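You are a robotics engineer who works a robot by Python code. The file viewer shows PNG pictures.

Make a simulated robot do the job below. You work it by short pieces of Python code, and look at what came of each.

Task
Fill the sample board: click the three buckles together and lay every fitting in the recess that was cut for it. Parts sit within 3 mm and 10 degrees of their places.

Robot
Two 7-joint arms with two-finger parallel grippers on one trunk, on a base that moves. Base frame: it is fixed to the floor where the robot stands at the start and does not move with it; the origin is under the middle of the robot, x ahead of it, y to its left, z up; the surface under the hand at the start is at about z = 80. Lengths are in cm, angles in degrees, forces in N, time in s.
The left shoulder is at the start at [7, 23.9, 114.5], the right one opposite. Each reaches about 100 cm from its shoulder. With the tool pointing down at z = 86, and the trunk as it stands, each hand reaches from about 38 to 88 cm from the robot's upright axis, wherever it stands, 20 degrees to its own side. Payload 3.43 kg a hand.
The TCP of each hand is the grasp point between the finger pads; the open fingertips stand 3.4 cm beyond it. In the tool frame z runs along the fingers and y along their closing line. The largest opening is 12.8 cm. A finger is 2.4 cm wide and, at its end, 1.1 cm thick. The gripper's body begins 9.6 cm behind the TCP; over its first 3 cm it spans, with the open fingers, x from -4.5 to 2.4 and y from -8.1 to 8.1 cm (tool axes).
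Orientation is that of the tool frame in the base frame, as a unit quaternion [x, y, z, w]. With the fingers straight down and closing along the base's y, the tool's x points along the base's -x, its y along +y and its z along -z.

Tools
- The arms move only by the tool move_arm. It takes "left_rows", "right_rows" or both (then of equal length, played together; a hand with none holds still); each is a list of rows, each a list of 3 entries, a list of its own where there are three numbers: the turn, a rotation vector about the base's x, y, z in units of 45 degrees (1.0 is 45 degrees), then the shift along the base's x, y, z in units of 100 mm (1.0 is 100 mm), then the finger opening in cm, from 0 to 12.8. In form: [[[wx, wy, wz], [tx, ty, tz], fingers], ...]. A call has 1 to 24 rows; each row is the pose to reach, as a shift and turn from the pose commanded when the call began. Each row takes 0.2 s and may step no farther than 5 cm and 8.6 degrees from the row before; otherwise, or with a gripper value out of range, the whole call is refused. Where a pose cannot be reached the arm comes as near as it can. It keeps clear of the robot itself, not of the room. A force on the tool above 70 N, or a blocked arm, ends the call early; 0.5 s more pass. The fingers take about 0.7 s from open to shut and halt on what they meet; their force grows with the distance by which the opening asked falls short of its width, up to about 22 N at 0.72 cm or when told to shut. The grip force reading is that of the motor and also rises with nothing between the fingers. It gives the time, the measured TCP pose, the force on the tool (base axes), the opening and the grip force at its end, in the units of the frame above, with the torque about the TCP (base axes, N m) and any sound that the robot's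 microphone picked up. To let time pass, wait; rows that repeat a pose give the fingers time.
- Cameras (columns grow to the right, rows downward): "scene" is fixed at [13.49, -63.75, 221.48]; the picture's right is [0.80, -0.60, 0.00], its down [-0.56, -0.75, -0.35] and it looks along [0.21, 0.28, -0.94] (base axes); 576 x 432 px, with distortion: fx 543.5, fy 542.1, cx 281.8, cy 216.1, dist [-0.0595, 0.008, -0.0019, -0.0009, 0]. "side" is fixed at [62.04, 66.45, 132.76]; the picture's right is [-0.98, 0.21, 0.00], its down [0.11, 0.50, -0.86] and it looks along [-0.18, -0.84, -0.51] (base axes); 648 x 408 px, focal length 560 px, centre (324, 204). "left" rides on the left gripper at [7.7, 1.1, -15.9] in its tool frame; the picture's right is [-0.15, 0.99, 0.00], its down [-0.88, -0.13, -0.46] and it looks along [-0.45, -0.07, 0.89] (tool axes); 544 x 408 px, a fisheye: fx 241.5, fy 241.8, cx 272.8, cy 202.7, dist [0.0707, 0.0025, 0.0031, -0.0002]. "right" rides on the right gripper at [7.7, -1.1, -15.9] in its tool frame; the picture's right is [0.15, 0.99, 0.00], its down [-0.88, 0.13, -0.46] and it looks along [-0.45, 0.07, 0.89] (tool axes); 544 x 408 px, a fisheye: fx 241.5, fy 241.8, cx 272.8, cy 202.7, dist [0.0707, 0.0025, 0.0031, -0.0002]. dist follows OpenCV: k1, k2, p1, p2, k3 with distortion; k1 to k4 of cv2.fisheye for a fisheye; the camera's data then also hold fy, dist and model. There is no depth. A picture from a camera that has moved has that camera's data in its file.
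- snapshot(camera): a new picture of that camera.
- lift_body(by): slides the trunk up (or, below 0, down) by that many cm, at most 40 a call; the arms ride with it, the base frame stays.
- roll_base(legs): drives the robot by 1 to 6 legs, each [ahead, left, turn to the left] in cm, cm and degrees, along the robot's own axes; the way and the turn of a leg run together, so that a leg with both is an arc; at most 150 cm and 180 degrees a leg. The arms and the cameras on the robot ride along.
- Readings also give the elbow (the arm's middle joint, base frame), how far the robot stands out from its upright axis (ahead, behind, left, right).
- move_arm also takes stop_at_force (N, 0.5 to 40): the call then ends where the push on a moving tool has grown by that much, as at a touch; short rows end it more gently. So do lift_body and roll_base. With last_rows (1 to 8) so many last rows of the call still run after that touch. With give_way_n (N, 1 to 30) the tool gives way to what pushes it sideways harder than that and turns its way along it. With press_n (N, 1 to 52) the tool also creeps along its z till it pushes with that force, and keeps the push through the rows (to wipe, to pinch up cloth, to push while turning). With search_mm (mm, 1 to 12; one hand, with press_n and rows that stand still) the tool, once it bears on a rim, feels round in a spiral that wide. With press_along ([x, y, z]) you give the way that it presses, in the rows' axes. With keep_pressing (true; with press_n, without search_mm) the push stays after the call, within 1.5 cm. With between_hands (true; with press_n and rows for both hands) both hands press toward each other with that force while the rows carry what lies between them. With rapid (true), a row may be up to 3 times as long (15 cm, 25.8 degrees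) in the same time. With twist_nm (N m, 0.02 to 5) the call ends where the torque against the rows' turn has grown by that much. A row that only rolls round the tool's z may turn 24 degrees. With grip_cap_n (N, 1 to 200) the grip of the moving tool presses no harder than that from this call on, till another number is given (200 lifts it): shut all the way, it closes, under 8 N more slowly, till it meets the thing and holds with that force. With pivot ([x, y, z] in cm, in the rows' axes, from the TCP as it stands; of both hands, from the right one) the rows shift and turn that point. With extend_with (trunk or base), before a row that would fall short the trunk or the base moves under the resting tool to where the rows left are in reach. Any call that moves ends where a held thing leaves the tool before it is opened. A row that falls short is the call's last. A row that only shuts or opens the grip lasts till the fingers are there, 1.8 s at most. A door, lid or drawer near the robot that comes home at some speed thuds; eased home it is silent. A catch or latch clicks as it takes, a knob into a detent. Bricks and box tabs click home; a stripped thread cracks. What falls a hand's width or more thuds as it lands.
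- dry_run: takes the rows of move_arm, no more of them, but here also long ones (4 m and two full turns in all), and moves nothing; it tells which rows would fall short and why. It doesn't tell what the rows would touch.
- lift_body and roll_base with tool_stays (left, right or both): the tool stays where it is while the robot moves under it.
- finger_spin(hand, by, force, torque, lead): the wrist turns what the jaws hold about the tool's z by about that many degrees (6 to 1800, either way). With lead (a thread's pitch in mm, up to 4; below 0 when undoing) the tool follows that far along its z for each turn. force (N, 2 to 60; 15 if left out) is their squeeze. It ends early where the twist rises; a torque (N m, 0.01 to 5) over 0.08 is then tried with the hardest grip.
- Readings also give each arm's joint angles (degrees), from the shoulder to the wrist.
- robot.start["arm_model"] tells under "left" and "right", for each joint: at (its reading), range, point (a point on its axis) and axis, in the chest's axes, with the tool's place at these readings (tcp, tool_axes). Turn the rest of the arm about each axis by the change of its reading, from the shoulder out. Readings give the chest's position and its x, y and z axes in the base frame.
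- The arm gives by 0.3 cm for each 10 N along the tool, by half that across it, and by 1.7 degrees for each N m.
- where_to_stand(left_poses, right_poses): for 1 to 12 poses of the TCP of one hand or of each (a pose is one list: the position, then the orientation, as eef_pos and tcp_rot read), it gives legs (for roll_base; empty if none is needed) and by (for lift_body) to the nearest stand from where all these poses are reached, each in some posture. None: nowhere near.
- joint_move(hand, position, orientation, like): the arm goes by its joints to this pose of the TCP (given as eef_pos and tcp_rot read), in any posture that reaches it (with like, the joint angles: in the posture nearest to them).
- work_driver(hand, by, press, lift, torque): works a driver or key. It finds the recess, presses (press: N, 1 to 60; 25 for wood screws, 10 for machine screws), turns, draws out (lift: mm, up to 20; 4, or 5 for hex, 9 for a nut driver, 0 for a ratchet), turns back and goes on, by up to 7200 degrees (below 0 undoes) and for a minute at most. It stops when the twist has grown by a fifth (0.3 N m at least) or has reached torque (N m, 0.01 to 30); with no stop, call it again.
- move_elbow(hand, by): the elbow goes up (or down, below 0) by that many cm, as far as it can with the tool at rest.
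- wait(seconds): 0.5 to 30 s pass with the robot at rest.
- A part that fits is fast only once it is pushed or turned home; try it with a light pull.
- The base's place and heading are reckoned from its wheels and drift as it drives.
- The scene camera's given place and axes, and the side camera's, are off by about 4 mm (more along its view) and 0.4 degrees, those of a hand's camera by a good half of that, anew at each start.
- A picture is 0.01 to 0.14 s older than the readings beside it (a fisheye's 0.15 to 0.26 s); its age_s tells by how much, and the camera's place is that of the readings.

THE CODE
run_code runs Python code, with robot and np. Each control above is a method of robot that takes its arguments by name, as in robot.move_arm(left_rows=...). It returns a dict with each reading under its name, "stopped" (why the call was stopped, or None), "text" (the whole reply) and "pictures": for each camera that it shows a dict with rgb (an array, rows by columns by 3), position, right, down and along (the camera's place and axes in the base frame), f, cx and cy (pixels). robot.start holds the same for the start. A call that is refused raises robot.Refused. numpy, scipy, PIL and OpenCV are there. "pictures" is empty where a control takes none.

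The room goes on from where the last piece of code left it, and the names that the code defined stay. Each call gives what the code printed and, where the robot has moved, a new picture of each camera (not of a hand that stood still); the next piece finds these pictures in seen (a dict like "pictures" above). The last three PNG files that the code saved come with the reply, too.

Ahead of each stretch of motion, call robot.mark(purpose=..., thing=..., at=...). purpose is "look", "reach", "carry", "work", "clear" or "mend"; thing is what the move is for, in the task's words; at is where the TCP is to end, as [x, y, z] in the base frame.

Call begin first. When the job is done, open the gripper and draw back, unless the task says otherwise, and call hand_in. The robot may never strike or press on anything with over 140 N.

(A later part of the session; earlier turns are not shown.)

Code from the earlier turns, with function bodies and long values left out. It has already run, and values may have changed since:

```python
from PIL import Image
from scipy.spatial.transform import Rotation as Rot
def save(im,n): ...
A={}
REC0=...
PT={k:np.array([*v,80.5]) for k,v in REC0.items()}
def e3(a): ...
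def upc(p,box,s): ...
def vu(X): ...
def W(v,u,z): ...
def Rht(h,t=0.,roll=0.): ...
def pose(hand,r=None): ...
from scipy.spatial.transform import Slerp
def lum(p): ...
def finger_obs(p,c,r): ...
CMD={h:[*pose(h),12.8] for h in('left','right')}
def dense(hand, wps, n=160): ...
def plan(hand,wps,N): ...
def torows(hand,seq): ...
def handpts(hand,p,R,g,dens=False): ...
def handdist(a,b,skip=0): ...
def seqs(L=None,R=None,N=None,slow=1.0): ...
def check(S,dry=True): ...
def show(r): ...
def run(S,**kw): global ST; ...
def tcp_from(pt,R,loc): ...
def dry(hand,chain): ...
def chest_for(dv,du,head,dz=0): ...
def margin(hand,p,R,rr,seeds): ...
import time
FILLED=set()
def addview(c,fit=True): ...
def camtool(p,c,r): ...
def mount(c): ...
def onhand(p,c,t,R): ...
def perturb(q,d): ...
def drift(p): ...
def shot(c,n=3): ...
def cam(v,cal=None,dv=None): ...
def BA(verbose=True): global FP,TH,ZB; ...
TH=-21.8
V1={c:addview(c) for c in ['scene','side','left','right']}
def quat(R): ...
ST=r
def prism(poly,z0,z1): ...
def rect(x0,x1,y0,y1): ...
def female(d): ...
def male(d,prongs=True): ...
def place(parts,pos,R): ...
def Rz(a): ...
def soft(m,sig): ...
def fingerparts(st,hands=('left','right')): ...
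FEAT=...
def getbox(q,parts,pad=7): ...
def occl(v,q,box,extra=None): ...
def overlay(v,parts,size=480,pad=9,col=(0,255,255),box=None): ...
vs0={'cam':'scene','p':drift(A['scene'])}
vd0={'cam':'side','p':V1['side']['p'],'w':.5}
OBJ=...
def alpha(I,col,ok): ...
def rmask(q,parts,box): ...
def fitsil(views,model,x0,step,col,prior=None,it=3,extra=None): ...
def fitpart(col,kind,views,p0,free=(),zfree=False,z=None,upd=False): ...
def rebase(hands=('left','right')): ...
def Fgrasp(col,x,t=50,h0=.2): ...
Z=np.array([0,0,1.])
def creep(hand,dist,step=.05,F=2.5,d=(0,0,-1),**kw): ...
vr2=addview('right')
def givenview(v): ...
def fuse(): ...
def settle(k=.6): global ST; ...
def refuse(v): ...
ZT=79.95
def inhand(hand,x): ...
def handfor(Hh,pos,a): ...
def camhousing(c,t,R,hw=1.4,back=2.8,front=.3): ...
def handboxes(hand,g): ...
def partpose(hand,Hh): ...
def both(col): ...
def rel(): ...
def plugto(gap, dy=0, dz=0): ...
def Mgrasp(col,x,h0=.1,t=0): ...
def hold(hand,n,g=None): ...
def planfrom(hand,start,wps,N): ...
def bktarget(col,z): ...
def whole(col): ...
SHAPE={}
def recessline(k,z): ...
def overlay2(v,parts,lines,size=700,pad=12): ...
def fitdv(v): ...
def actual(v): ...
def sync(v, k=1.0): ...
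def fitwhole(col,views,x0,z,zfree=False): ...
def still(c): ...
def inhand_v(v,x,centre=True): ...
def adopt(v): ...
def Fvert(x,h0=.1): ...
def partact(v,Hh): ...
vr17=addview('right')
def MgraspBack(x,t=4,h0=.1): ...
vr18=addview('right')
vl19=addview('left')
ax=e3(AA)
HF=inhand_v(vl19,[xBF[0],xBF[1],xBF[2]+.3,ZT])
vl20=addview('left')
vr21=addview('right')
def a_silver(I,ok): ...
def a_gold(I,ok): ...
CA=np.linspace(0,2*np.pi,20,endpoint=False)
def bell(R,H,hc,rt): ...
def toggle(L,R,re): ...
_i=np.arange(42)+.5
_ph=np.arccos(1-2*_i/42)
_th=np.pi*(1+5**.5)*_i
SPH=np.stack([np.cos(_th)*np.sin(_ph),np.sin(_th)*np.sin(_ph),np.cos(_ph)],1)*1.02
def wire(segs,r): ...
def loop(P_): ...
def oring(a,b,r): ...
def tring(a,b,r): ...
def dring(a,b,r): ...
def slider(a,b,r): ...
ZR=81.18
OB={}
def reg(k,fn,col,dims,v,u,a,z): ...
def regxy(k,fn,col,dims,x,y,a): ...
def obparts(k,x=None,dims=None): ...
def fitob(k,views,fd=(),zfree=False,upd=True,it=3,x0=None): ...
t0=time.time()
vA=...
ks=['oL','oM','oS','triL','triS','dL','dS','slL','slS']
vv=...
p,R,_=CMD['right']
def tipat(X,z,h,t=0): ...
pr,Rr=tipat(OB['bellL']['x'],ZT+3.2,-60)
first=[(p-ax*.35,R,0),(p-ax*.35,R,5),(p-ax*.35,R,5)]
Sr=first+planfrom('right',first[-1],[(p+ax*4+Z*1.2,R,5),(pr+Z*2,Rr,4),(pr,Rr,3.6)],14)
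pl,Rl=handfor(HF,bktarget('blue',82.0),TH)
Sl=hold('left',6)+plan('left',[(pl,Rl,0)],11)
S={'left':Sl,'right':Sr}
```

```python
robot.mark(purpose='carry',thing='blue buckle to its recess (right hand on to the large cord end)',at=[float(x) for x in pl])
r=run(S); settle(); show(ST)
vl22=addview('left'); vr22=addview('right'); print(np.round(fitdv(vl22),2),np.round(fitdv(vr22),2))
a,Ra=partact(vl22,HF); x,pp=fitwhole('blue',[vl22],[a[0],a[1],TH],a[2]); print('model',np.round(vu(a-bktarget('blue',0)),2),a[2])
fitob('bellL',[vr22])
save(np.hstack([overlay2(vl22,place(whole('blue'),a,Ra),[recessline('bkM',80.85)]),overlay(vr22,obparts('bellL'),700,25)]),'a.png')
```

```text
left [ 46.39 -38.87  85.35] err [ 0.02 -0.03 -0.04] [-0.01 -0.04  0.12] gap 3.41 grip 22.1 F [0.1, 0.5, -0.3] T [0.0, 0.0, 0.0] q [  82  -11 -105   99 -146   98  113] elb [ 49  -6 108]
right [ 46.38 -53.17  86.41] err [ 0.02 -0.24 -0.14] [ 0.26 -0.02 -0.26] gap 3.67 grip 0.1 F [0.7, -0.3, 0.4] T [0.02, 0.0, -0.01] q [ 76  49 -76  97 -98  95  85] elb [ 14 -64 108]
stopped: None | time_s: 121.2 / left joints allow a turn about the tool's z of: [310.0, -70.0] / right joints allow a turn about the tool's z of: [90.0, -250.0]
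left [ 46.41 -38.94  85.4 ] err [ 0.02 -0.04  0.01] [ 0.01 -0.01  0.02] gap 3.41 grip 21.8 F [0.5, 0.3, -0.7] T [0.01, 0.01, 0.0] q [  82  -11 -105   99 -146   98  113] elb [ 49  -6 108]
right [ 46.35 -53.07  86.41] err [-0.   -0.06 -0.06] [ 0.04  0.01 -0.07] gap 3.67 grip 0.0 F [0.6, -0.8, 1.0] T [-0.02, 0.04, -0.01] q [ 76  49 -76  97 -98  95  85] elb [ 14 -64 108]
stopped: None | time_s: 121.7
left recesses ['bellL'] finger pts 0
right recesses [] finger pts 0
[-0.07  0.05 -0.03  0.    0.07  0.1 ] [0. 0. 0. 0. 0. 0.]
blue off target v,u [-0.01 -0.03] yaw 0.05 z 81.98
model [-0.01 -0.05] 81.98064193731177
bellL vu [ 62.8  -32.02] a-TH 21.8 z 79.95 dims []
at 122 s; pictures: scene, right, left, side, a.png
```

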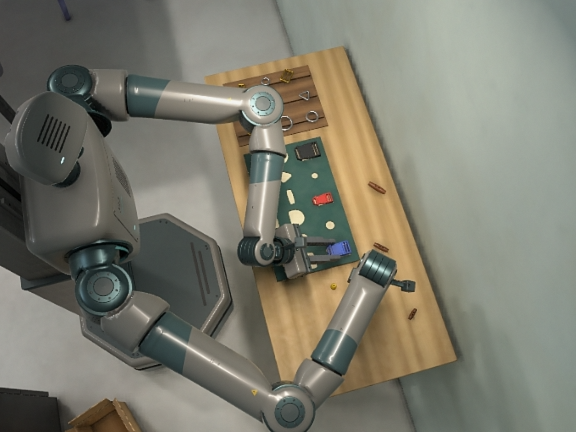

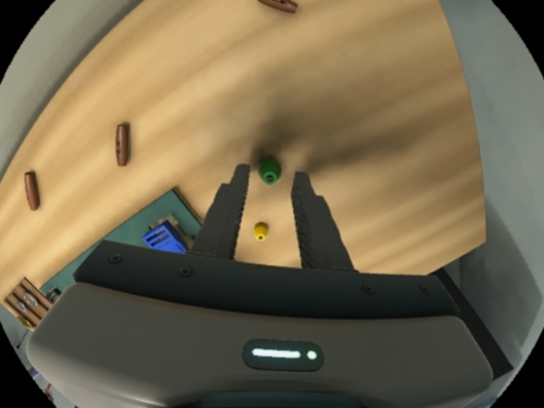

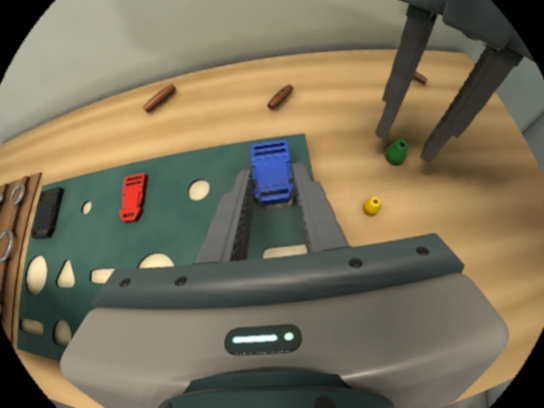

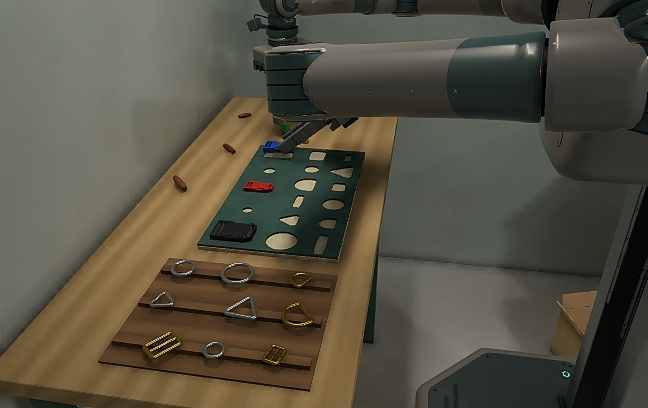

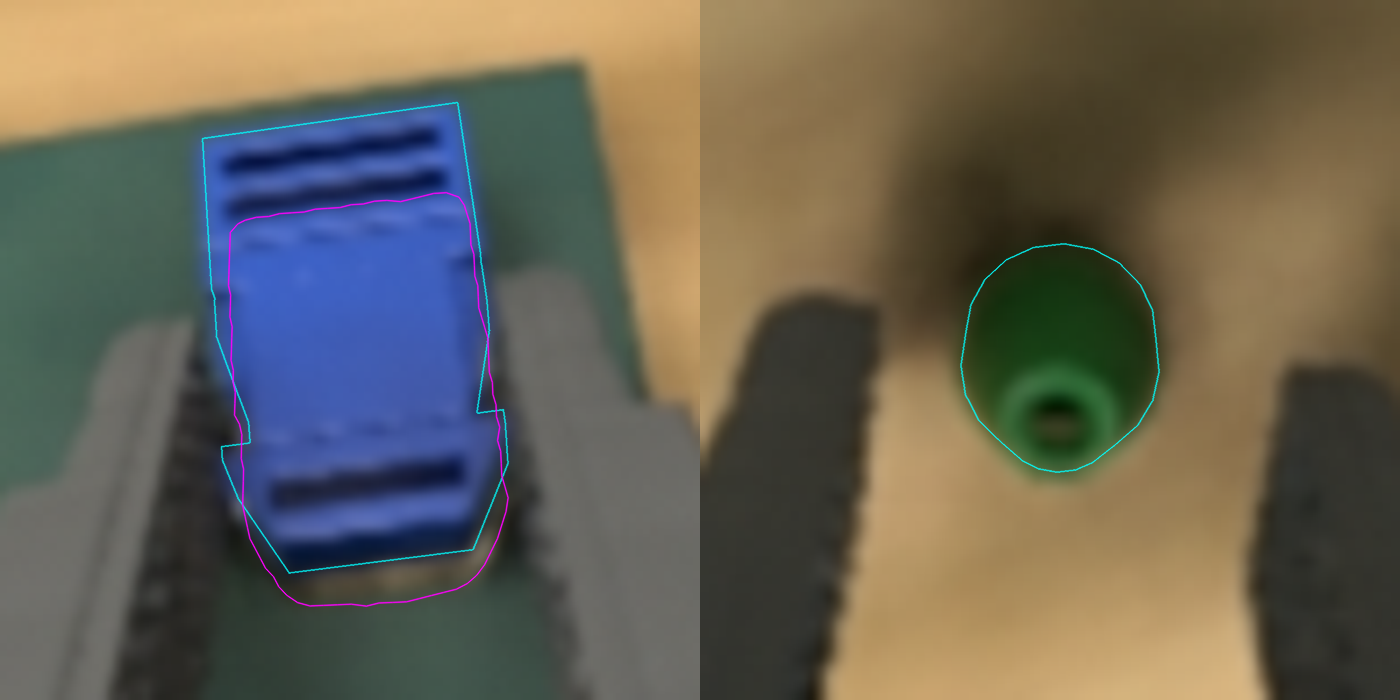

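```python
sync(vl22); sync(vr22,.7)
OB['bellL']['x'][:2]=W(62.73,-31.98,0)[:2]
pl,Rl=handfor(HF,bktarget('blue',81.35),TH); pr,Rr=tipat(OB['bellL']['x'],ZT+.42,-60)
robot.mark(purpose='carry',thing='blue buckle into its recess',at=[float(x) for x in pl-Z*.35])
r=run(seqs(L=[(pl,Rl,0)],R=[(pr,Rr,3.3)],N=6))
r=creep('left',.75,.075,2.5)
fuse(); t,R_=pose('left'); print('corner z',(t+R_@np.array([-1.2,0,3.4]))[2],'part',np.round(vu(partpose('left',HF)[0]-bktarget('blue',0)),2),partpose('left',HF)[0][2])
p,R,_=CMD['left']; pr,Rr,_=CMD['right']
robot.mark(purpose='clear',thing='blue buckle (right hand grips the large cord end)',at=[float(x) for x in p])
r=run({'left':[(p+Z*.04,R,g) for g in(3.5,3.8,4.3,4.8,4.8)],'right':[(pr,Rr,g) for g in(2.9,2.5,0,0,0)]})
settle(); FILLED.add('bkM')
vl23=addview('left'); fitdv(vl23); vr23=addview('right'); fitdv(vr23); vl23['off']=vr23['off']=True
x,pp=fitwhole('blue',[vl23],[*bktarget('blue',0)[:2],TH],80.8)
fitob('bellL',[vr23,vl23]); print(inhand_v(vr23,OB['bellL']['x'])[0])
save(np.hstack([overlay2(vl23,pp,[recessline('bkM',81.1)],560),overlay(vr23,obparts('bellL'),560,20),overlay(vl23,obparts('bellL'),560,20)]),'a.png')
```

```text
left [ 46.3  -38.9   84.73] err [-0.07 -0.06 -0.01] [-0.01 -0.04  0.12] gap 3.41 grip 21.6 F [0.1, -0.4, 0.1] T [-0.01, 0.05, -0.01] q [  82  -11 -106   98 -146   98  114] elb [ 49  -6 108]
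right [ 46.34 -52.86  83.85] err [-0.06  0.1   0.08] [ 0.37  0.18 -0.26] gap 3.3 grip 0.1 F [-1.2, 0.9, -0.7] T [0.02, -0.01, -0.01] q [  74   49  -77   96 -100   92   85] elb [ 14 -64 107]
stopped: None | time_s: 123.4 / left joints allow a turn about the tool's z of: [310.0, -70.0] / right joints allow a turn about the tool's z of: [90.0, -250.0]
left [ 46.44 -38.79  84.28] err [0. 0. 0.] [0. 0. 0.] gap 3.41 grip 21.3 F [-0.5, 0.0, 1.3] T [0.01, 0.03, 0.01] q [  82  -11 -106   98 -146   97  114] elb [ 49  -5 108]
right [ 46.34 -52.85  83.85] err [-0.06  0.11  0.08] [ 0.37  0.18 -0.26] gap 3.3 grip 0.0 F [-0.4, 0.1, -0.1] T [0.02, -0.03, 0.0] q [  74   49  -77   96 -100   92   85] elb [ 14 -64 107]
stopped: stopped in row 10 (left hand): the force on the tool changed by as much as was asked; the commanded pose now lies on the row's line, as far along as the tool got | time_s: 125.9 / left joints allow a turn about the tool's z of: [310.0, -70.0] / stopped in row 10 (left hand): the force on the tool changed by as much as was asked; the commanded pose now lies on the row's line, as far along as the tool got
corner z 81.23319580970444 part [0.13 0.1 ] 80.95721612225182
left [ 46.41 -38.76  84.3 ] err [-0.03  0.03 -0.02] [ 0.06  0.09 -0.36] gap 4.77 grip 0.0 F [0.5, -1.1, -0.6] T [0.01, 0.0, -0.01] q [  82  -11 -106   98 -146   98  114] elb [ 49  -6 108]
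right [ 46.38 -52.88  83.89] err [-0.02  0.08  0.12] [ 0.37  0.18 -0.1 ] gap 2.06 grip 22.3 F [0.9, -0.6, 0.7] T [0.0, -0.03, 0.02] q [  74   49  -76   96 -100   92   84] elb [ 14 -64 107]
stopped: None | time_s: 127.4 / left joints allow a turn about the tool's z of: [310.0, -70.0] / right joints allow a turn about the tool's z of: [90.0, -250.0]
left recesses ['bellL'] finger pts 1
right recesses [] finger pts 0
blue off target v,u [-0.02  0.09] yaw 0.08 z 80.8
bellL vu [ 62.67 -31.91] a-TH 21.8 z 79.95 dims []
[0.0366414  0.01462372 3.9064476 ]
at 128 s; pictures: scene, right, left, side, a.png
```

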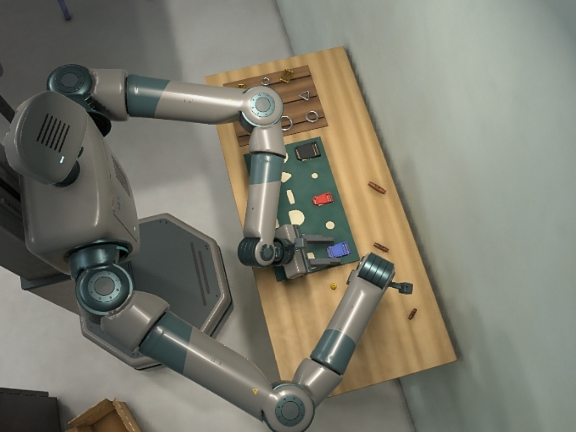

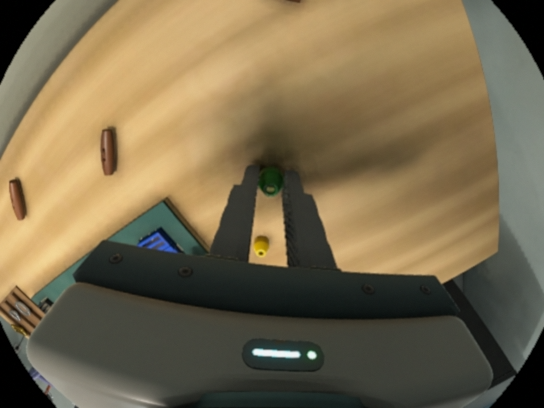

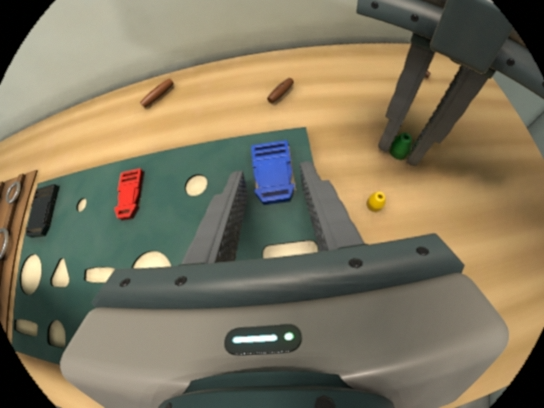

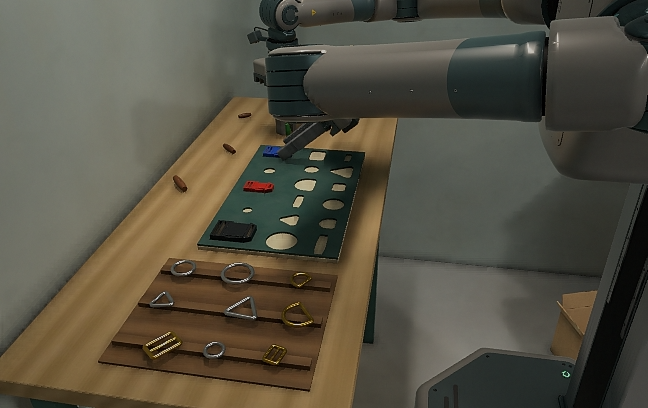

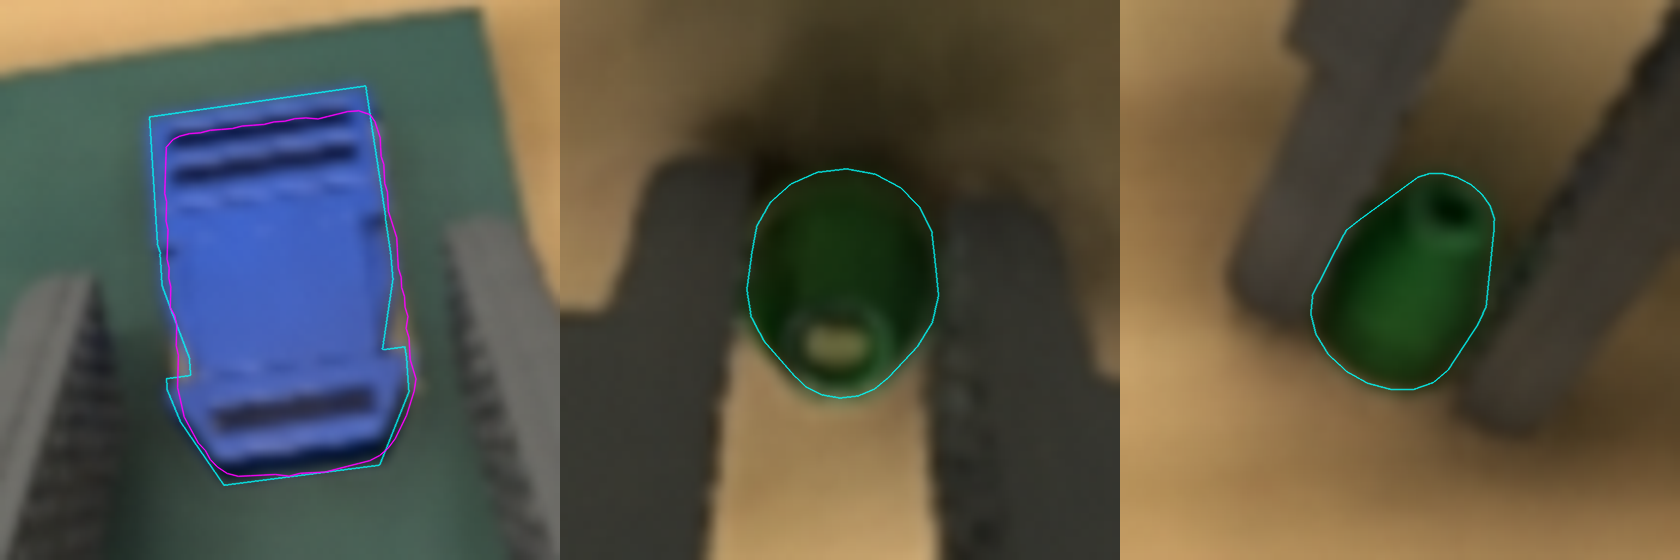

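```python
HB=inhand_v(vr23,OB['bellL']['x']); HB[0][1]=0
sync(vl23,.7); sync(vr23,.7)
def toggrasp(k,h,t,h0=.28):
    x=OB[k]['x']; R=Rht(h,t); back=1.2 if t<3 else .9
    return tcp_from(np.array([x[0],x[1],ZT+h0])-back*e3(h),R,(-1.2,0,3.4)),R
hL=OB['togL']['x'][2]-180; pl,Rl=toggrasp('togL',hL,14)
p0,R0,_=CMD['left']; p1,R1,_=CMD['right']
def tgt(k,z,off=0.): X=PT[k]+off*e3(TH); X[2]=z; return X
pr=tgt('bellL',82.0)-R1@HB[0]
Sl=plan('left',[(p0+Z*4.5,R0,4.8),(W(68,-4,91.5),Rht(-52,28),4),(pl+Z*2.5,Rl,3.2)],20); Sl+=[Sl[-1]]*4
Sr=hold('right',8)+plan('right',[(p1+Z*4.5,R1,0),(pr+Z*2.2,R1,0),(pr,R1,0)],16)
S={'left':Sl,'right':Sr}; check(S); print([round(float(handdist(a,b)),1) for a,b in zip(Sl,Sr)])
```

```text
left rows 24 max v 81.8 min z 81.40 | right rows 24 max v 72.0 min z 80.44 | hands apart 2.8
every row is in reach
[7.8, 7.8, 7.8, 7.8, 7.1, 7.1, 8.0, 8.8, 10.4, 12.7, 14.6, 16.3, 15.8, 13.7, 11.4, 9.2, 7.5, 5.9, 4.6, 3.6, 2.9, 2.8, 2.8, 2.8]
at 128 s; pictures: scene, side
```

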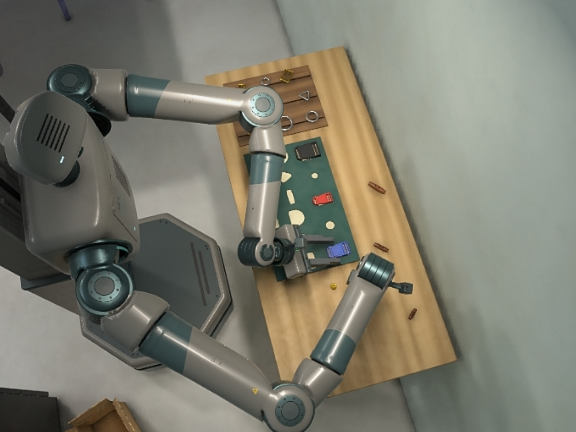

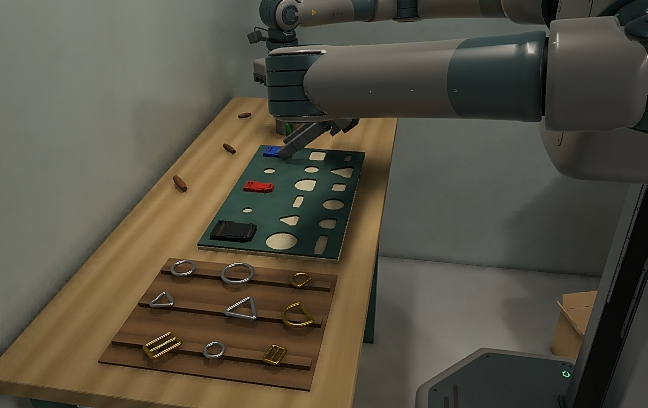

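```python
robot.mark(purpose='carry',thing='large cord end to its recess (left hand on to the large toggle)',at=[float(x) for x in pr])
r=run(S); settle(); show(ST)
vl24=addview('left'); vr24=addview('right'); print(np.round(fitdv(vl24),2),np.round(fitdv(vr24),2))
fitob('togL',[vl24])
a,Ra=partact(vr24,HB); print('bell off',np.round(vu(a-PT['bellL']),2),a[2])
save(np.hstack([overlay(vl24,obparts('togL'),700,15),overlay2(vr24,place(bell(*OB['bellL']['dims']),a,Ra),[recessline('bellL',80.85)])]),'a.png')
```

```text
left [ 70.11 -31.86  86.43] err [ 0.18 -0.17  0.11] [-0.41  0.37 -0.1 ] gap 3.29 grip 0.0 F [-0.3, 0.2, 0.6] T [0.02, 0.05, 0.02] q [ 88   7 -95  60 -90  70   5] elb [ 56   5 113]
right [ 52.73 -33.05  85.91] err [0.05 0.02 0.  ] [0.   0.07 0.  ] gap 2.06 grip 22.1 F [-0.9, 0.5, 0.0] T [0.03, -0.01, 0.02] q [  76   28  -77   98 -101   97  107] elb [ 27 -55 106]
stopped: None | time_s: 133.1 / left joints allow a turn about the tool's z of: [170.0, -170.0] / right joints allow a turn about the tool's z of: [70.0, -280.0]
left [ 70.05 -31.81  86.41] err [ 0.05 -0.05  0.04] [-0.19  0.13 -0.04] gap 3.29 grip 0.1 F [0.0, 0.4, 0.1] T [0.0, -0.02, -0.01] q [ 88   7 -95  60 -90  70   5] elb [ 56   5 113]
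right [ 52.7  -32.93  85.91] err [0.01 0.06 0.  ] [-0.    0.01  0.  ] gap 2.06 grip 22.3 F [1.1, -0.3, -0.1] T [0.04, 0.01, -0.01] q [  76   28  -77   98 -102   97  107] elb [ 27 -55 106]
stopped: None | time_s: 133.6
left recesses [] finger pts 0
right recesses ['slL'] finger pts 0
[0. 0. 0. 0. 0. 0.] [-0.02 -0.2   0.01 -0.08  0.04  0.15]
togL vu [77.18 -3.87] a-TH 132.1 z 79.95 dims []
bell off [ 0.02 -0.06] 82.01194790028487
at 134 s; pictures: scene, right, left, side, a.png
```

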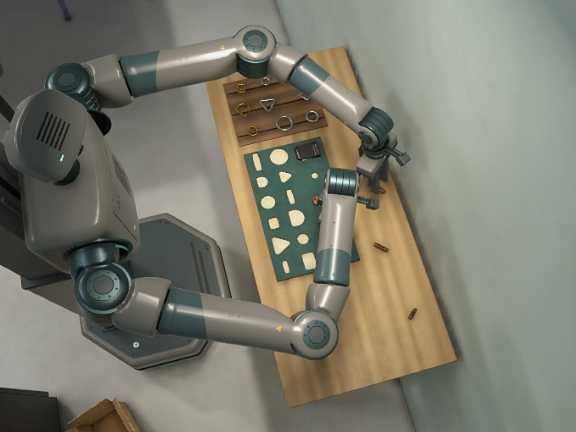

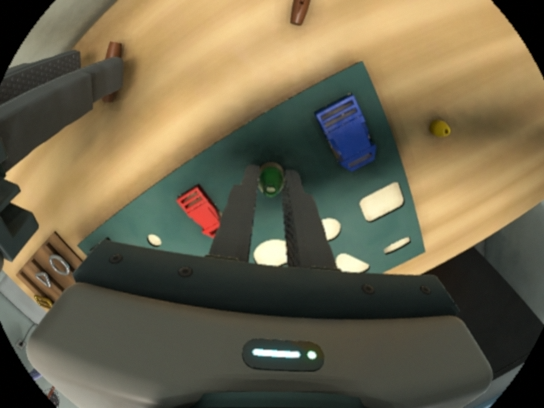

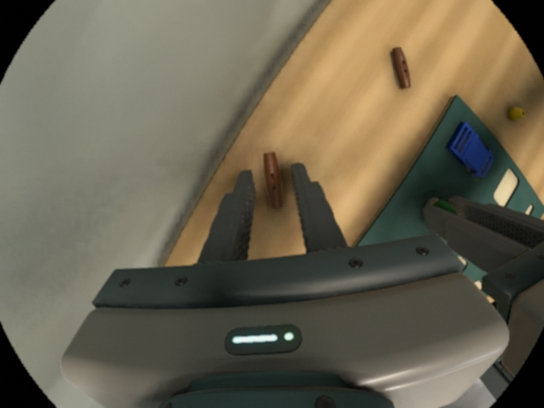

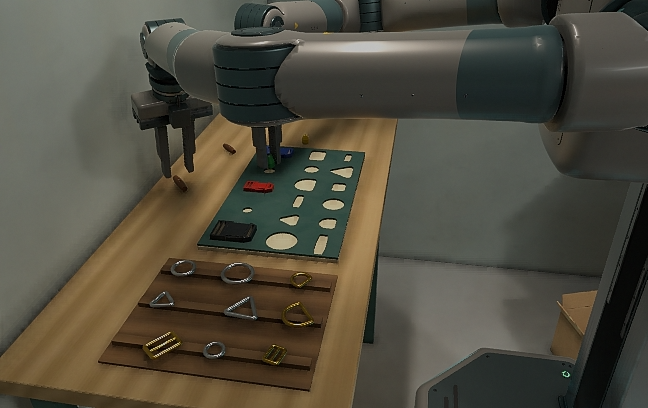

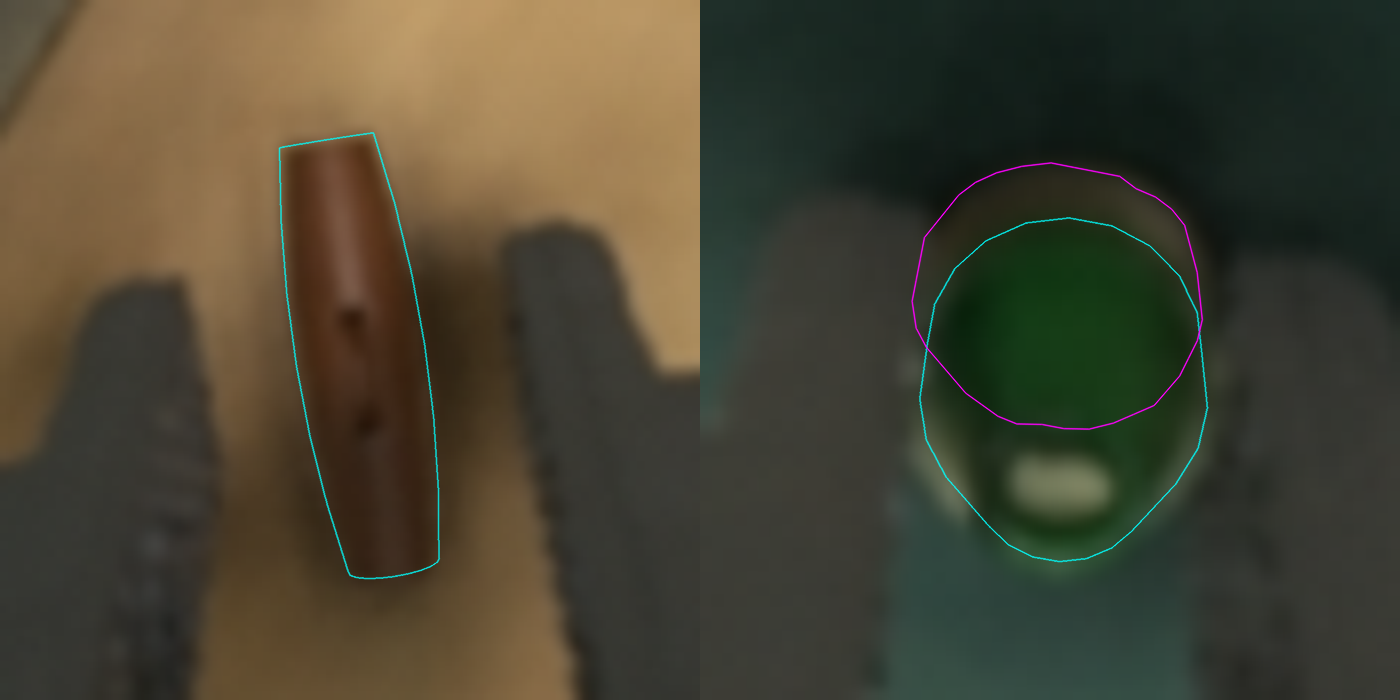

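```python
vsd=still('side')
def bright(im,g=.6): return (255*(im/255.)**g).astype(np.uint8)
q=cam(vr24); im=np.array(Image.fromarray(q['rgb'][150:215,240:305]).resize((650,650),Image.NEAREST))
parts=place(bell(*OB['bellL']['dims']),a,Ra)
save(np.hstack([bright(im),overlay2(vsd,parts,[recessline('bellL',81.)],650,6)]),'a.png')
save(np.hstack([bright(upc(cam(vl24),(400,170,480,250),8)),bright(overlay2(vl24,parts,[recessline('bellL',80.85)],640,20))]),'b.png')
```

```text
at 134 s; pictures: a.png, b.png
```

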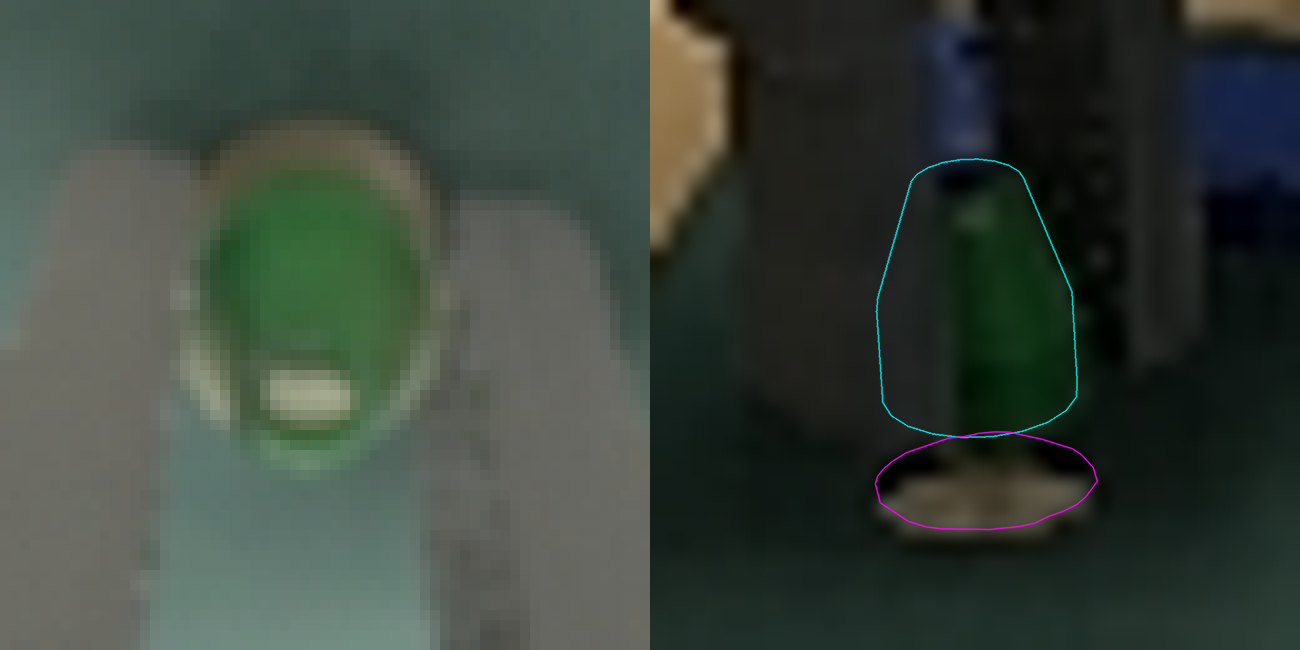

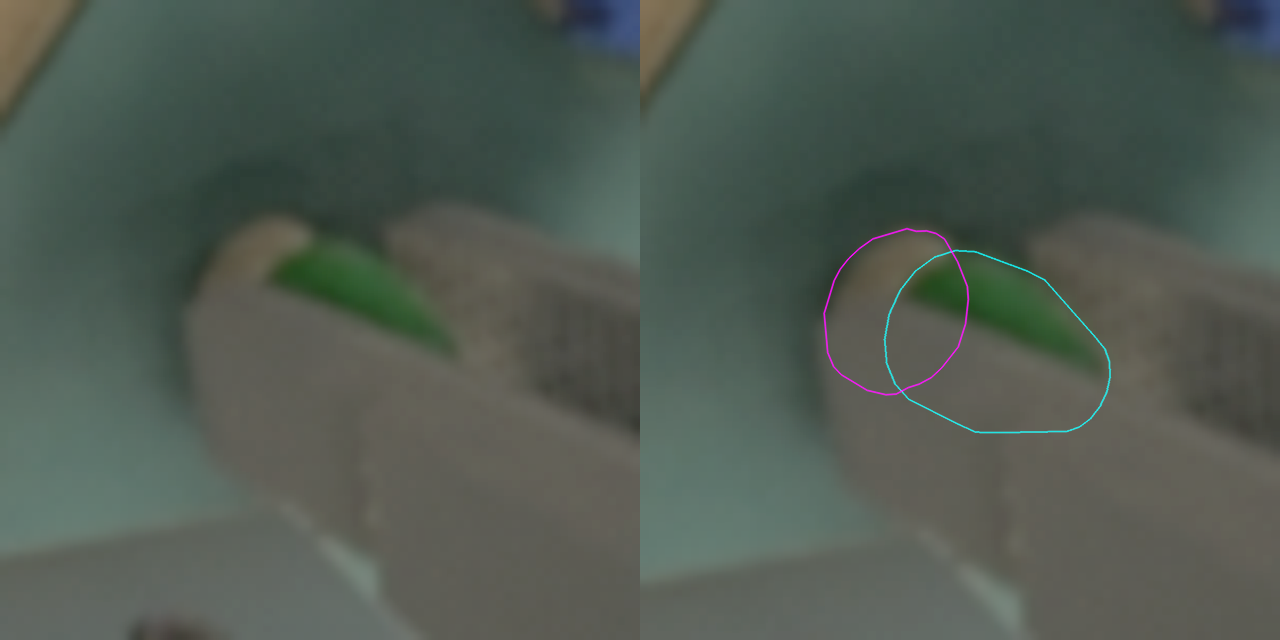

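```python
OB['togL']['x'][:2]=W(77.15,-3.88,0)[:2]; hL=OB['togL']['x'][2]-180
pl,Rl=toggrasp('togL',hL,14); p,R,_=CMD['right']
robot.mark(purpose='carry',thing='large cord end into its recess',at=[float(x) for x in p-Z*1.2])
r=run(seqs(L=[(pl,Rl,2.8)],R=[(p-Z*.75,R,0)],N=6))
r=creep('right',.9,.075,2.5)
fuse(); a,_=partpose('right',HB); print('bell',np.round(vu(a-PT['bellL']),2),a[2])
```

```text
left [ 70.17 -31.7   83.92] err [ 0.15 -0.01  0.1 ] [0.07 0.4  0.11] gap 2.79 grip 0.0 F [0.4, -1.2, 0.6] T [0.0, 0.0, 0.0] q [ 86   6 -96  59 -91  68   5] elb [ 56   5 112]
right [ 52.54 -33.16  85.12] err [-0.15 -0.17 -0.04] [ 0.01  0.05 -0.  ] gap 2.06 grip 22.0 F [-1.2, 0.0, -0.6] T [-0.05, 0.0, 0.01] q [  75   28  -78   98 -102   97  106] elb [ 27 -55 106]
stopped: None | time_s: 135.5 / left joints allow a turn about the tool's z of: [170.0, -160.0] / right joints allow a turn about the tool's z of: [70.0, -280.0]
left [ 70.06 -31.73  83.73] err [ 0.04 -0.04 -0.09] [0.07 0.4  0.11] gap 2.79 grip 0.1 F [0.1, 0.4, 0.4] T [0.0, -0.02, 0.02] q [ 86   6 -96  59 -91  68   5] elb [ 56   5 112]
right [ 52.86 -33.16  84.64] err [0. 0. 0.] [0. 0. 0.] gap 2.06 grip 21.9 F [-0.3, 0.2, 0.4] T [0.03, 0.0, 0.01] q [  75   28  -78   98 -102   96  106] elb [ 27 -55 106]
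stopped: stopped in row 10 (right hand): the force on the tool changed by as much as was asked; the commanded pose now lies on the row's line, as far along as the tool got | time_s: 138.1 / right joints allow a turn about the tool's z of: [70.0, -280.0] / stopped in row 10 (right hand): the force on the tool changed by as much as was asked; the commanded pose now lies on the row's line, as far along as the tool got
bell [0.06 0.04] 80.7436876120875
at 138 s; pictures: scene, right, left, side
```

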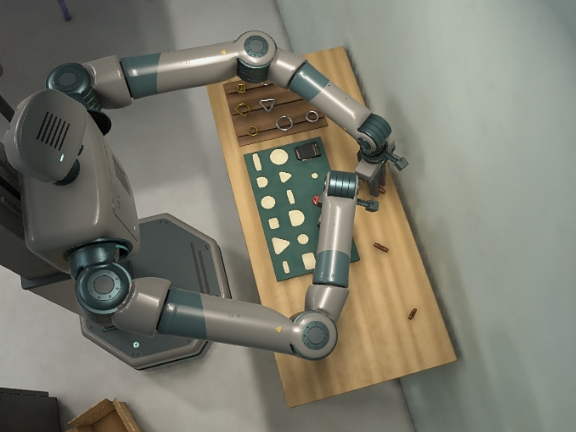

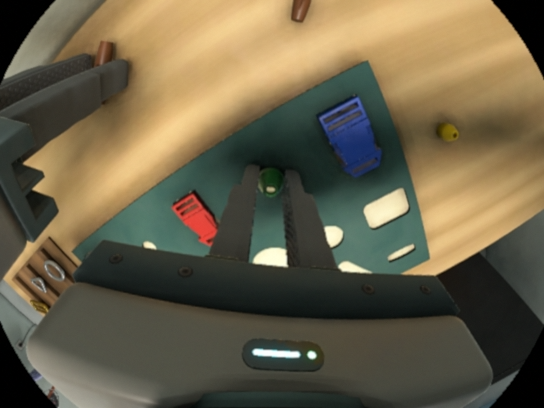

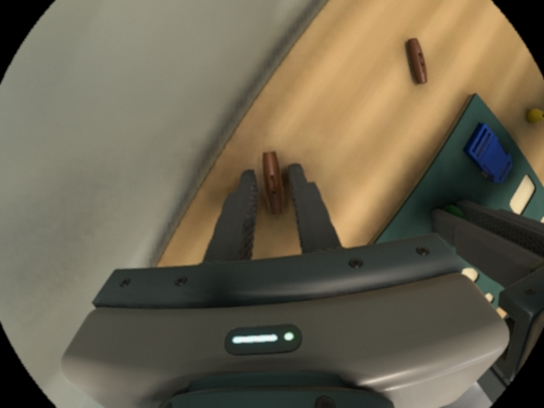

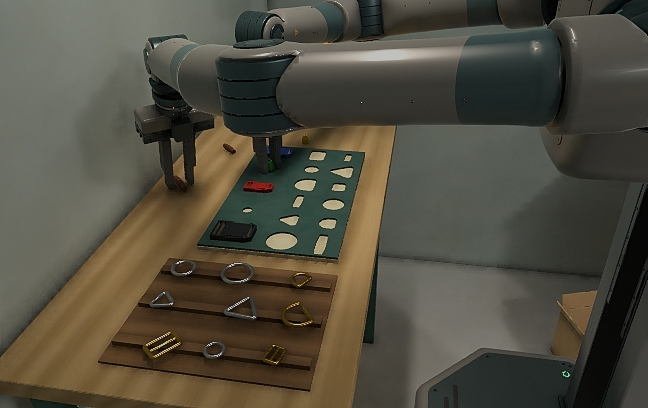

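```python
settle(); vl25=addview('left'); fitdv(vl25); sync(vl25); fitob('togL',[vl25]); hL=OB['togL']['x'][2]-180
pl,Rl=toggrasp('togL',hL,14); print(np.round(pl-CMD['left'][0],2)); p,R,_=CMD['right']
robot.mark(purpose='clear',thing='large cord end (left hand grips the large toggle)',at=[float(x) for x in p])
r=run({'right':[(p+Z*.03,R,g) for g in(2.2,2.5,3.0,3.4,3.4,3.4)],'left':[(pl,Rl,g) for g in(2.5,2.2,1.9,1.5,0,0)]})
settle(); FILLED.add('bellL')
vl26=addview('left'); fitdv(vl26); vr26=addview('right'); fitdv(vr26); vsd=still('side')
fitob('togL',[vl26]); HT=inhand_v(vl26,OB['togL']['x']); print(HT)
parts=place(bell(*OB['bellL']['dims']),tgt('bellL',80.78),np.eye(3))
save(np.hstack([overlay(vl26,obparts('togL'),560,15),overlay2(vr26,parts,[recessline('bellL',80.85)],560),overlay2(vsd,parts,[recessline('bellL',81.1)],560,6)]),'a.png')
```

```text
left recesses [] finger pts 0
togL vu [77.2  -3.85] a-TH 131.6 z 79.95 dims []
[0.01 0.05 0.06]
left [ 69.98 -31.64  83.85] err [-0.1   0.03  0.03] [0.04 0.09 0.19] gap 1.43 grip 20.7 F [0.2, 0.0, 0.9] T [-0.01, 0.02, 0.0] q [ 86   6 -96  59 -91  68   5] elb [ 56   6 111]
right [ 52.59 -33.04  84.63] err [-0.2   0.06 -0.05] [-0.09 -0.22 -0.07] gap 3.37 grip 0.0 F [-0.1, 0.0, -0.2] T [-0.02, -0.02, 0.04] q [  75   28  -78   98 -103   96  106] elb [ 27 -55 105]
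stopped: None | time_s: 140.4 / left joints allow a turn about the tool's z of: [170.0, -170.0] / right joints allow a turn about the tool's z of: [70.0, -280.0]
left recesses [] finger pts 0
right recesses ['slL'] finger pts 0
togL vu [76.99 -3.85] a-TH 134.1 z 79.95 dims []
(array([-0.44968285,  0.10322309,  3.95675186]), array([[-0.96962545,  0.03833426,  0.24157186],
       [ 0.03986128,  0.99920419,  0.0014354 ],
       [-0.24132459,  0.01102116, -0.97038187]]))
at 141 s; pictures: scene, right, left, side, a.png
```

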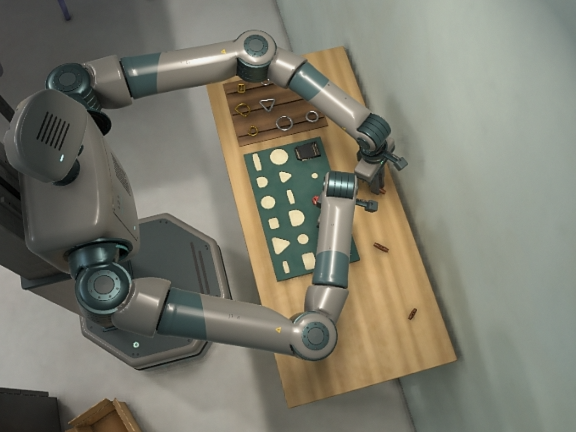

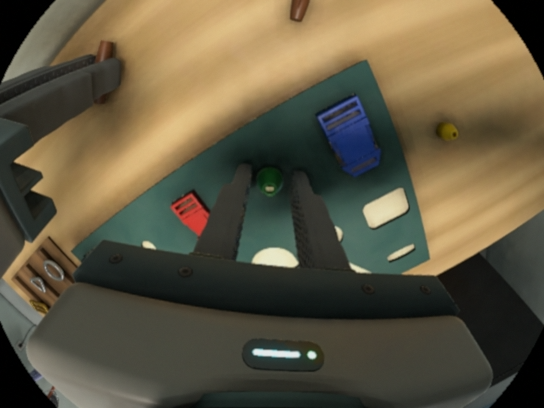

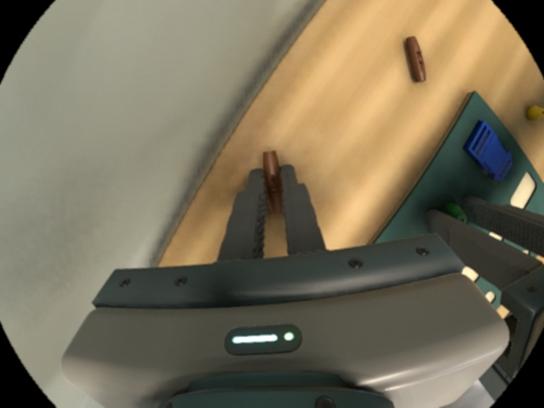

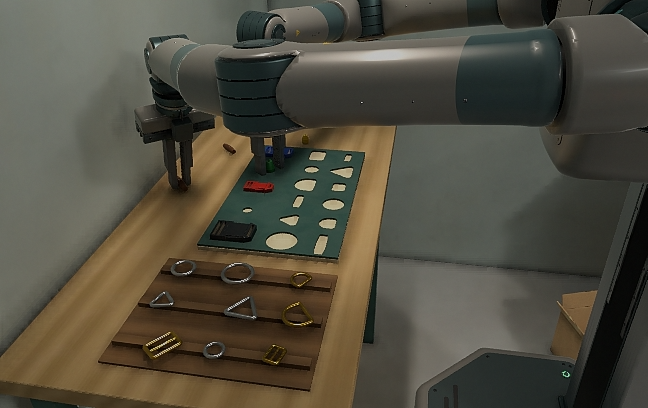

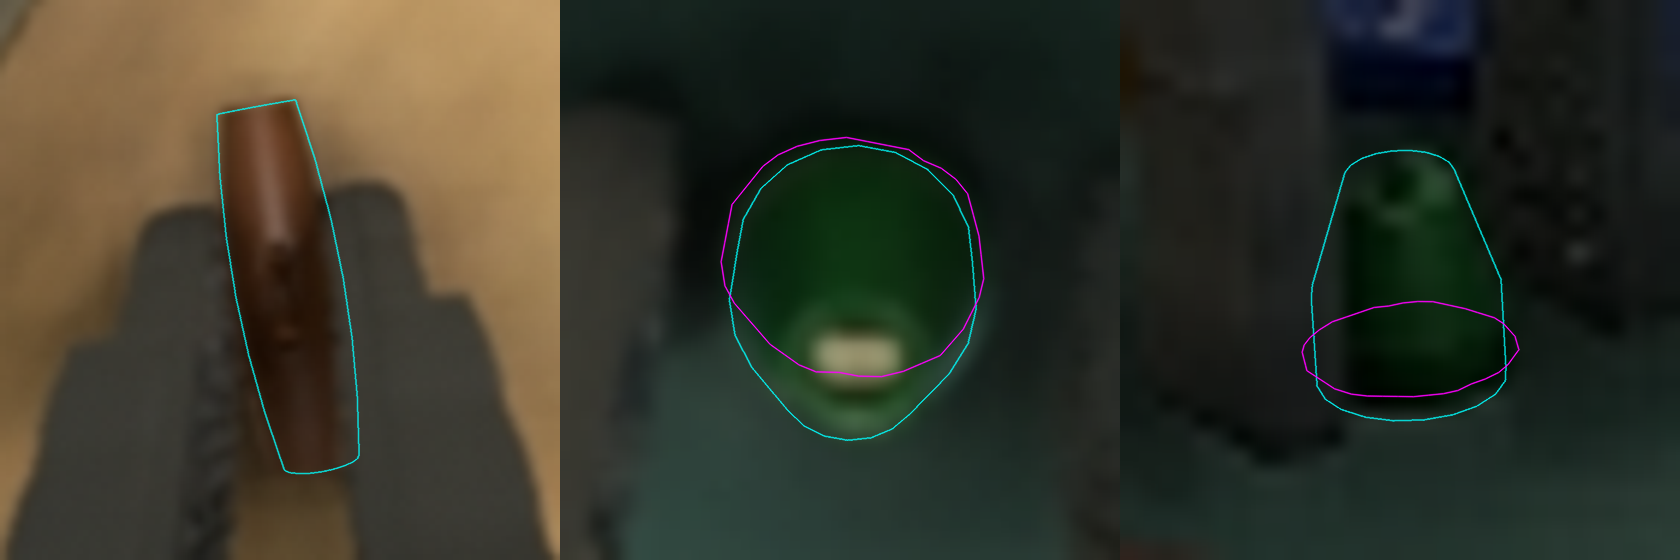

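```python
OB['togL']['dims']=[5.25,.74,.53]
def squared(v,x,da=0):
    # in-hand pose with the part centred and square in the fingers
    t,R=actual(v); y=R[:,1]; hd=np.degrees(np.arctan2(y[1],y[0]))+90
    a=hd+90*np.round((x[2]-hd)/90)+da
    return list(inhand_v(v,[x[0],x[1],a,x[3]]))
HT=squared(vl26,OB['togL']['x']); HT[0][1]=0; print(HT)
sync(vl26,.7); sync(vr26,.7)
p0,R0,_=CMD['left']; p1,R1,_=CMD['right']
pl,Rl=handfor(HT,tgt('togL',82.0),TH+90); pr,Rr=tipat(OB['bellS']['x'],ZT+2.6,-28)
Sl=hold('left',2)+plan('left',[(p0+Z*4.5-e3(TH)*1.,R0,0),(pl+Z*3+e3(TH)*2,Rl,0),(pl,Rl,0)],18)
Sr=plan('right',[(p1+Z*4.2,R1,3.4),(pr+Z*3,Rr,3.1),(pr,Rr,3.0)],15); Sr+=[Sr[-1]]*5
S={'left':Sl,'right':Sr}; check(S); print([round(float(handdist(a,b)),1) for a,b in zip(Sl,Sr)])
```

```text
[array([-0.44968285,  0.        ,  3.95675186]), array([[-9.70382872e-01, -3.46752027e-04,  2.41571858e-01],
       [ 2.83081557e-17,  9.99998970e-01,  1.43539762e-03],
       [-2.41572107e-01,  1.39288526e-03, -9.70381872e-01]])]
left rows 20 max v 81.8 min z 80.30 | right rows 20 max v 70.4 min z 81.44 | hands apart 2.9
every row is in reach
[3.0, 3.0, 3.0, 2.9, 3.6, 5.1, 7.0, 10.2, 13.9, 16.3, 19.1, 21.4, 23.5, 25.7, 27.4, 28.7, 29.2, 29.2, 29.3, 29.3]
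at 141 s; pictures: scene, side
```

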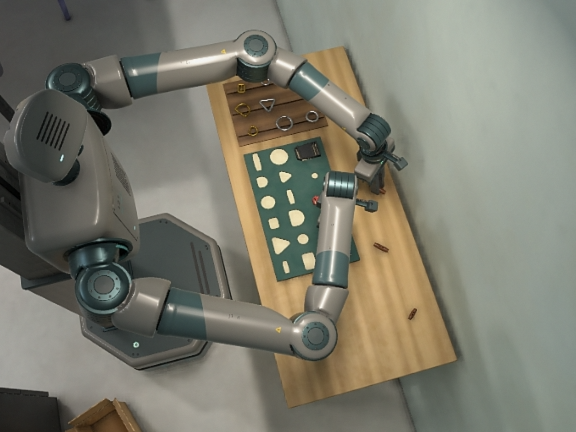

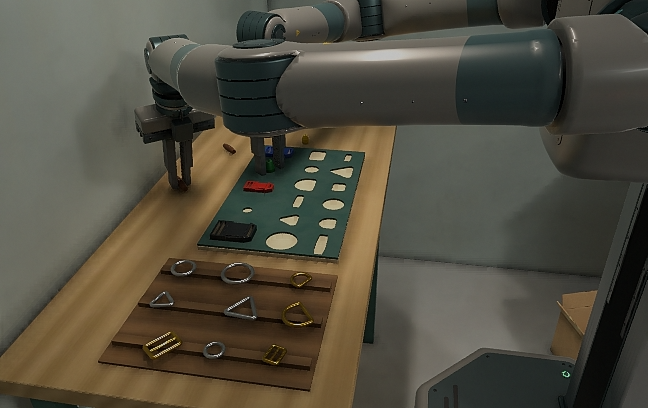

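```python
ZF=80.78; ZTOP=81.2
LOC={k:obparts(k) for k in OB}
for col in('red','blue','black'): LOC[col]=place(whole(col),bktarget(col,ZF),Rz(TH))
LOC['bellL']=place(bell(*OB['bellL']['dims']),tgt('bellL',ZF),np.eye(3)); LOC.pop('togL')
def lagged(hand,seq):
    K=[tuple(CMD[hand])]+list(seq)+[seq[-1]]*3; n=len(K); s=np.arange(0,n-1,.25)
    Pp=np.stack([np.interp(s,np.arange(n),[k[0][j] for k in K]) for j in range(3)],1); Rr=Slerp(np.arange(n),Rot.from_matrix(np.array([k[1] for k in K])))(s).as_matrix()
    G=np.interp(s,np.arange(n),[k[2] for k in K]); o=Pp[0].copy(); out=[]
    for i in range(len(s)): o=o+(Pp[i]-o)*.22; out.append((o.copy(),Rr[max(i-3,0)],G[i]))
    return out
def nearparts(S,held={}):
    for h,seq in S.items():
        best={}; L=lagged(h,seq)[::2]
        for k,parts in LOC.items():
            X=np.concatenate(parts); X=X[::max(1,len(X)//200)]
            for p,R,g in L:
                if np.linalg.norm(X.mean(0)-p)>14: continue
                g=max(g,ST[h+'_finger_gap']) if g<.5 else g
                Y=(X-p)@R; bx=handboxes(h,g)[:2]+([held[h]] if h in held else [])
                d=min(np.linalg.norm(np.maximum(np.maximum(np.array(lo)-Y,Y-np.array(hi)),0),axis=1).min() for lo,hi in bx)
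                best[k]=min(best.get(k,9),d)
        print(h,'nearest',[(k,round(float(d),2)) for k,d in sorted(best.items(),key=lambda t:t[1])[:3]])
nearparts(S,{'left':((-3.3,-.8,2),(2.6,.8,4.2))})
robot.mark(purpose='carry',thing='large toggle to its recess (right hand on to the small cord end)',at=[float(x) for x in pl])
r=run(S); settle(); show(ST)
vl27=addview('left'); vr27=addview('right'); print(np.round(fitdv(vl27),2),np.round(fitdv(vr27),2))
a,Ra=partact(vl27,HT); print('toggle off',np.round(vu(a-PT['togL']),2),a[2]); fitob('bellS',[vr27],upd=False); print(vu(OB['bellS']['x'][:2]))
save(np.hstack([overlay2(vl27,place(toggle(*OB['togL']['dims']),a,Ra),[recessline('togL',80.85)]),overlay(vr27,obparts('bellS'),700,20)]),'a.png')
```

```text
left nearest [('black', 2.02), ('red', 4.11), ('dS', 5.58)]
right nearest [('bellL', 0.58), ('bellS', 1.4), ('blue', 3.04)]
left [48.02 -5.15 85.93] err [ 0.03  0.05 -0.02] [-0.11 -0.1   0.01] gap 1.43 grip 20.1 F [-0.3, -0.3, -0.3] T [-0.02, -0.03, -0.03] q [ 88  44 -98 129 -96  69  -6] elb [ 56  33 114]
right [ 42.88 -46.86  85.93] err [-0.04  0.13 -0.02] [-0.28  0.31 -0.02] gap 3.08 grip 0.0 F [0.2, 0.1, 0.4] T [0.01, 0.03, 0.01] q [  74   49  -76  109 -100   95   64] elb [ 14 -64 107]
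stopped: None | time_s: 145.6 / left joints allow a turn about the tool's z of: [160.0, -180.0] / right joints allow a turn about the tool's z of: [110.0, -230.0]
left [48.03 -5.16 86.  ] err [0.02 0.01 0.02] [-0.06 -0.03  0.01] gap 1.43 grip 19.7 F [-0.1, 0.9, -0.7] T [-0.03, -0.01, 0.03] q [ 88  45 -98 129 -96  69  -6] elb [ 56  33 114]
right [ 42.91 -46.81  85.97] err [-0.    0.07  0.01] [-0.13  0.11  0.03] gap 3.08 grip 0.0 F [-0.3, -1.1, -0.4] T [-0.04, 0.01, -0.03] q [  74   49  -76  109 -100   95   64] elb [ 14 -64 107]
stopped: None | time_s: 146.1
left recesses ['oL', 'triS', 'dS', 'oM'] finger pts 0
right recesses ['dL', 'oS'] finger pts 0
[ 0.   -0.02  0.    0.04 -0.04  0.04] [ 0.02 -0.08 -0.04 -0.12 -0.02 -0.09]
toggle off [0.05 0.02] 82.05287998069488
bellS vu [ 57.27 -27.77] a-TH 21.8 z 79.95 dims []
[ 57.28432074 -27.72867693]
at 146 s; pictures: scene, right, left, side, a.png
```

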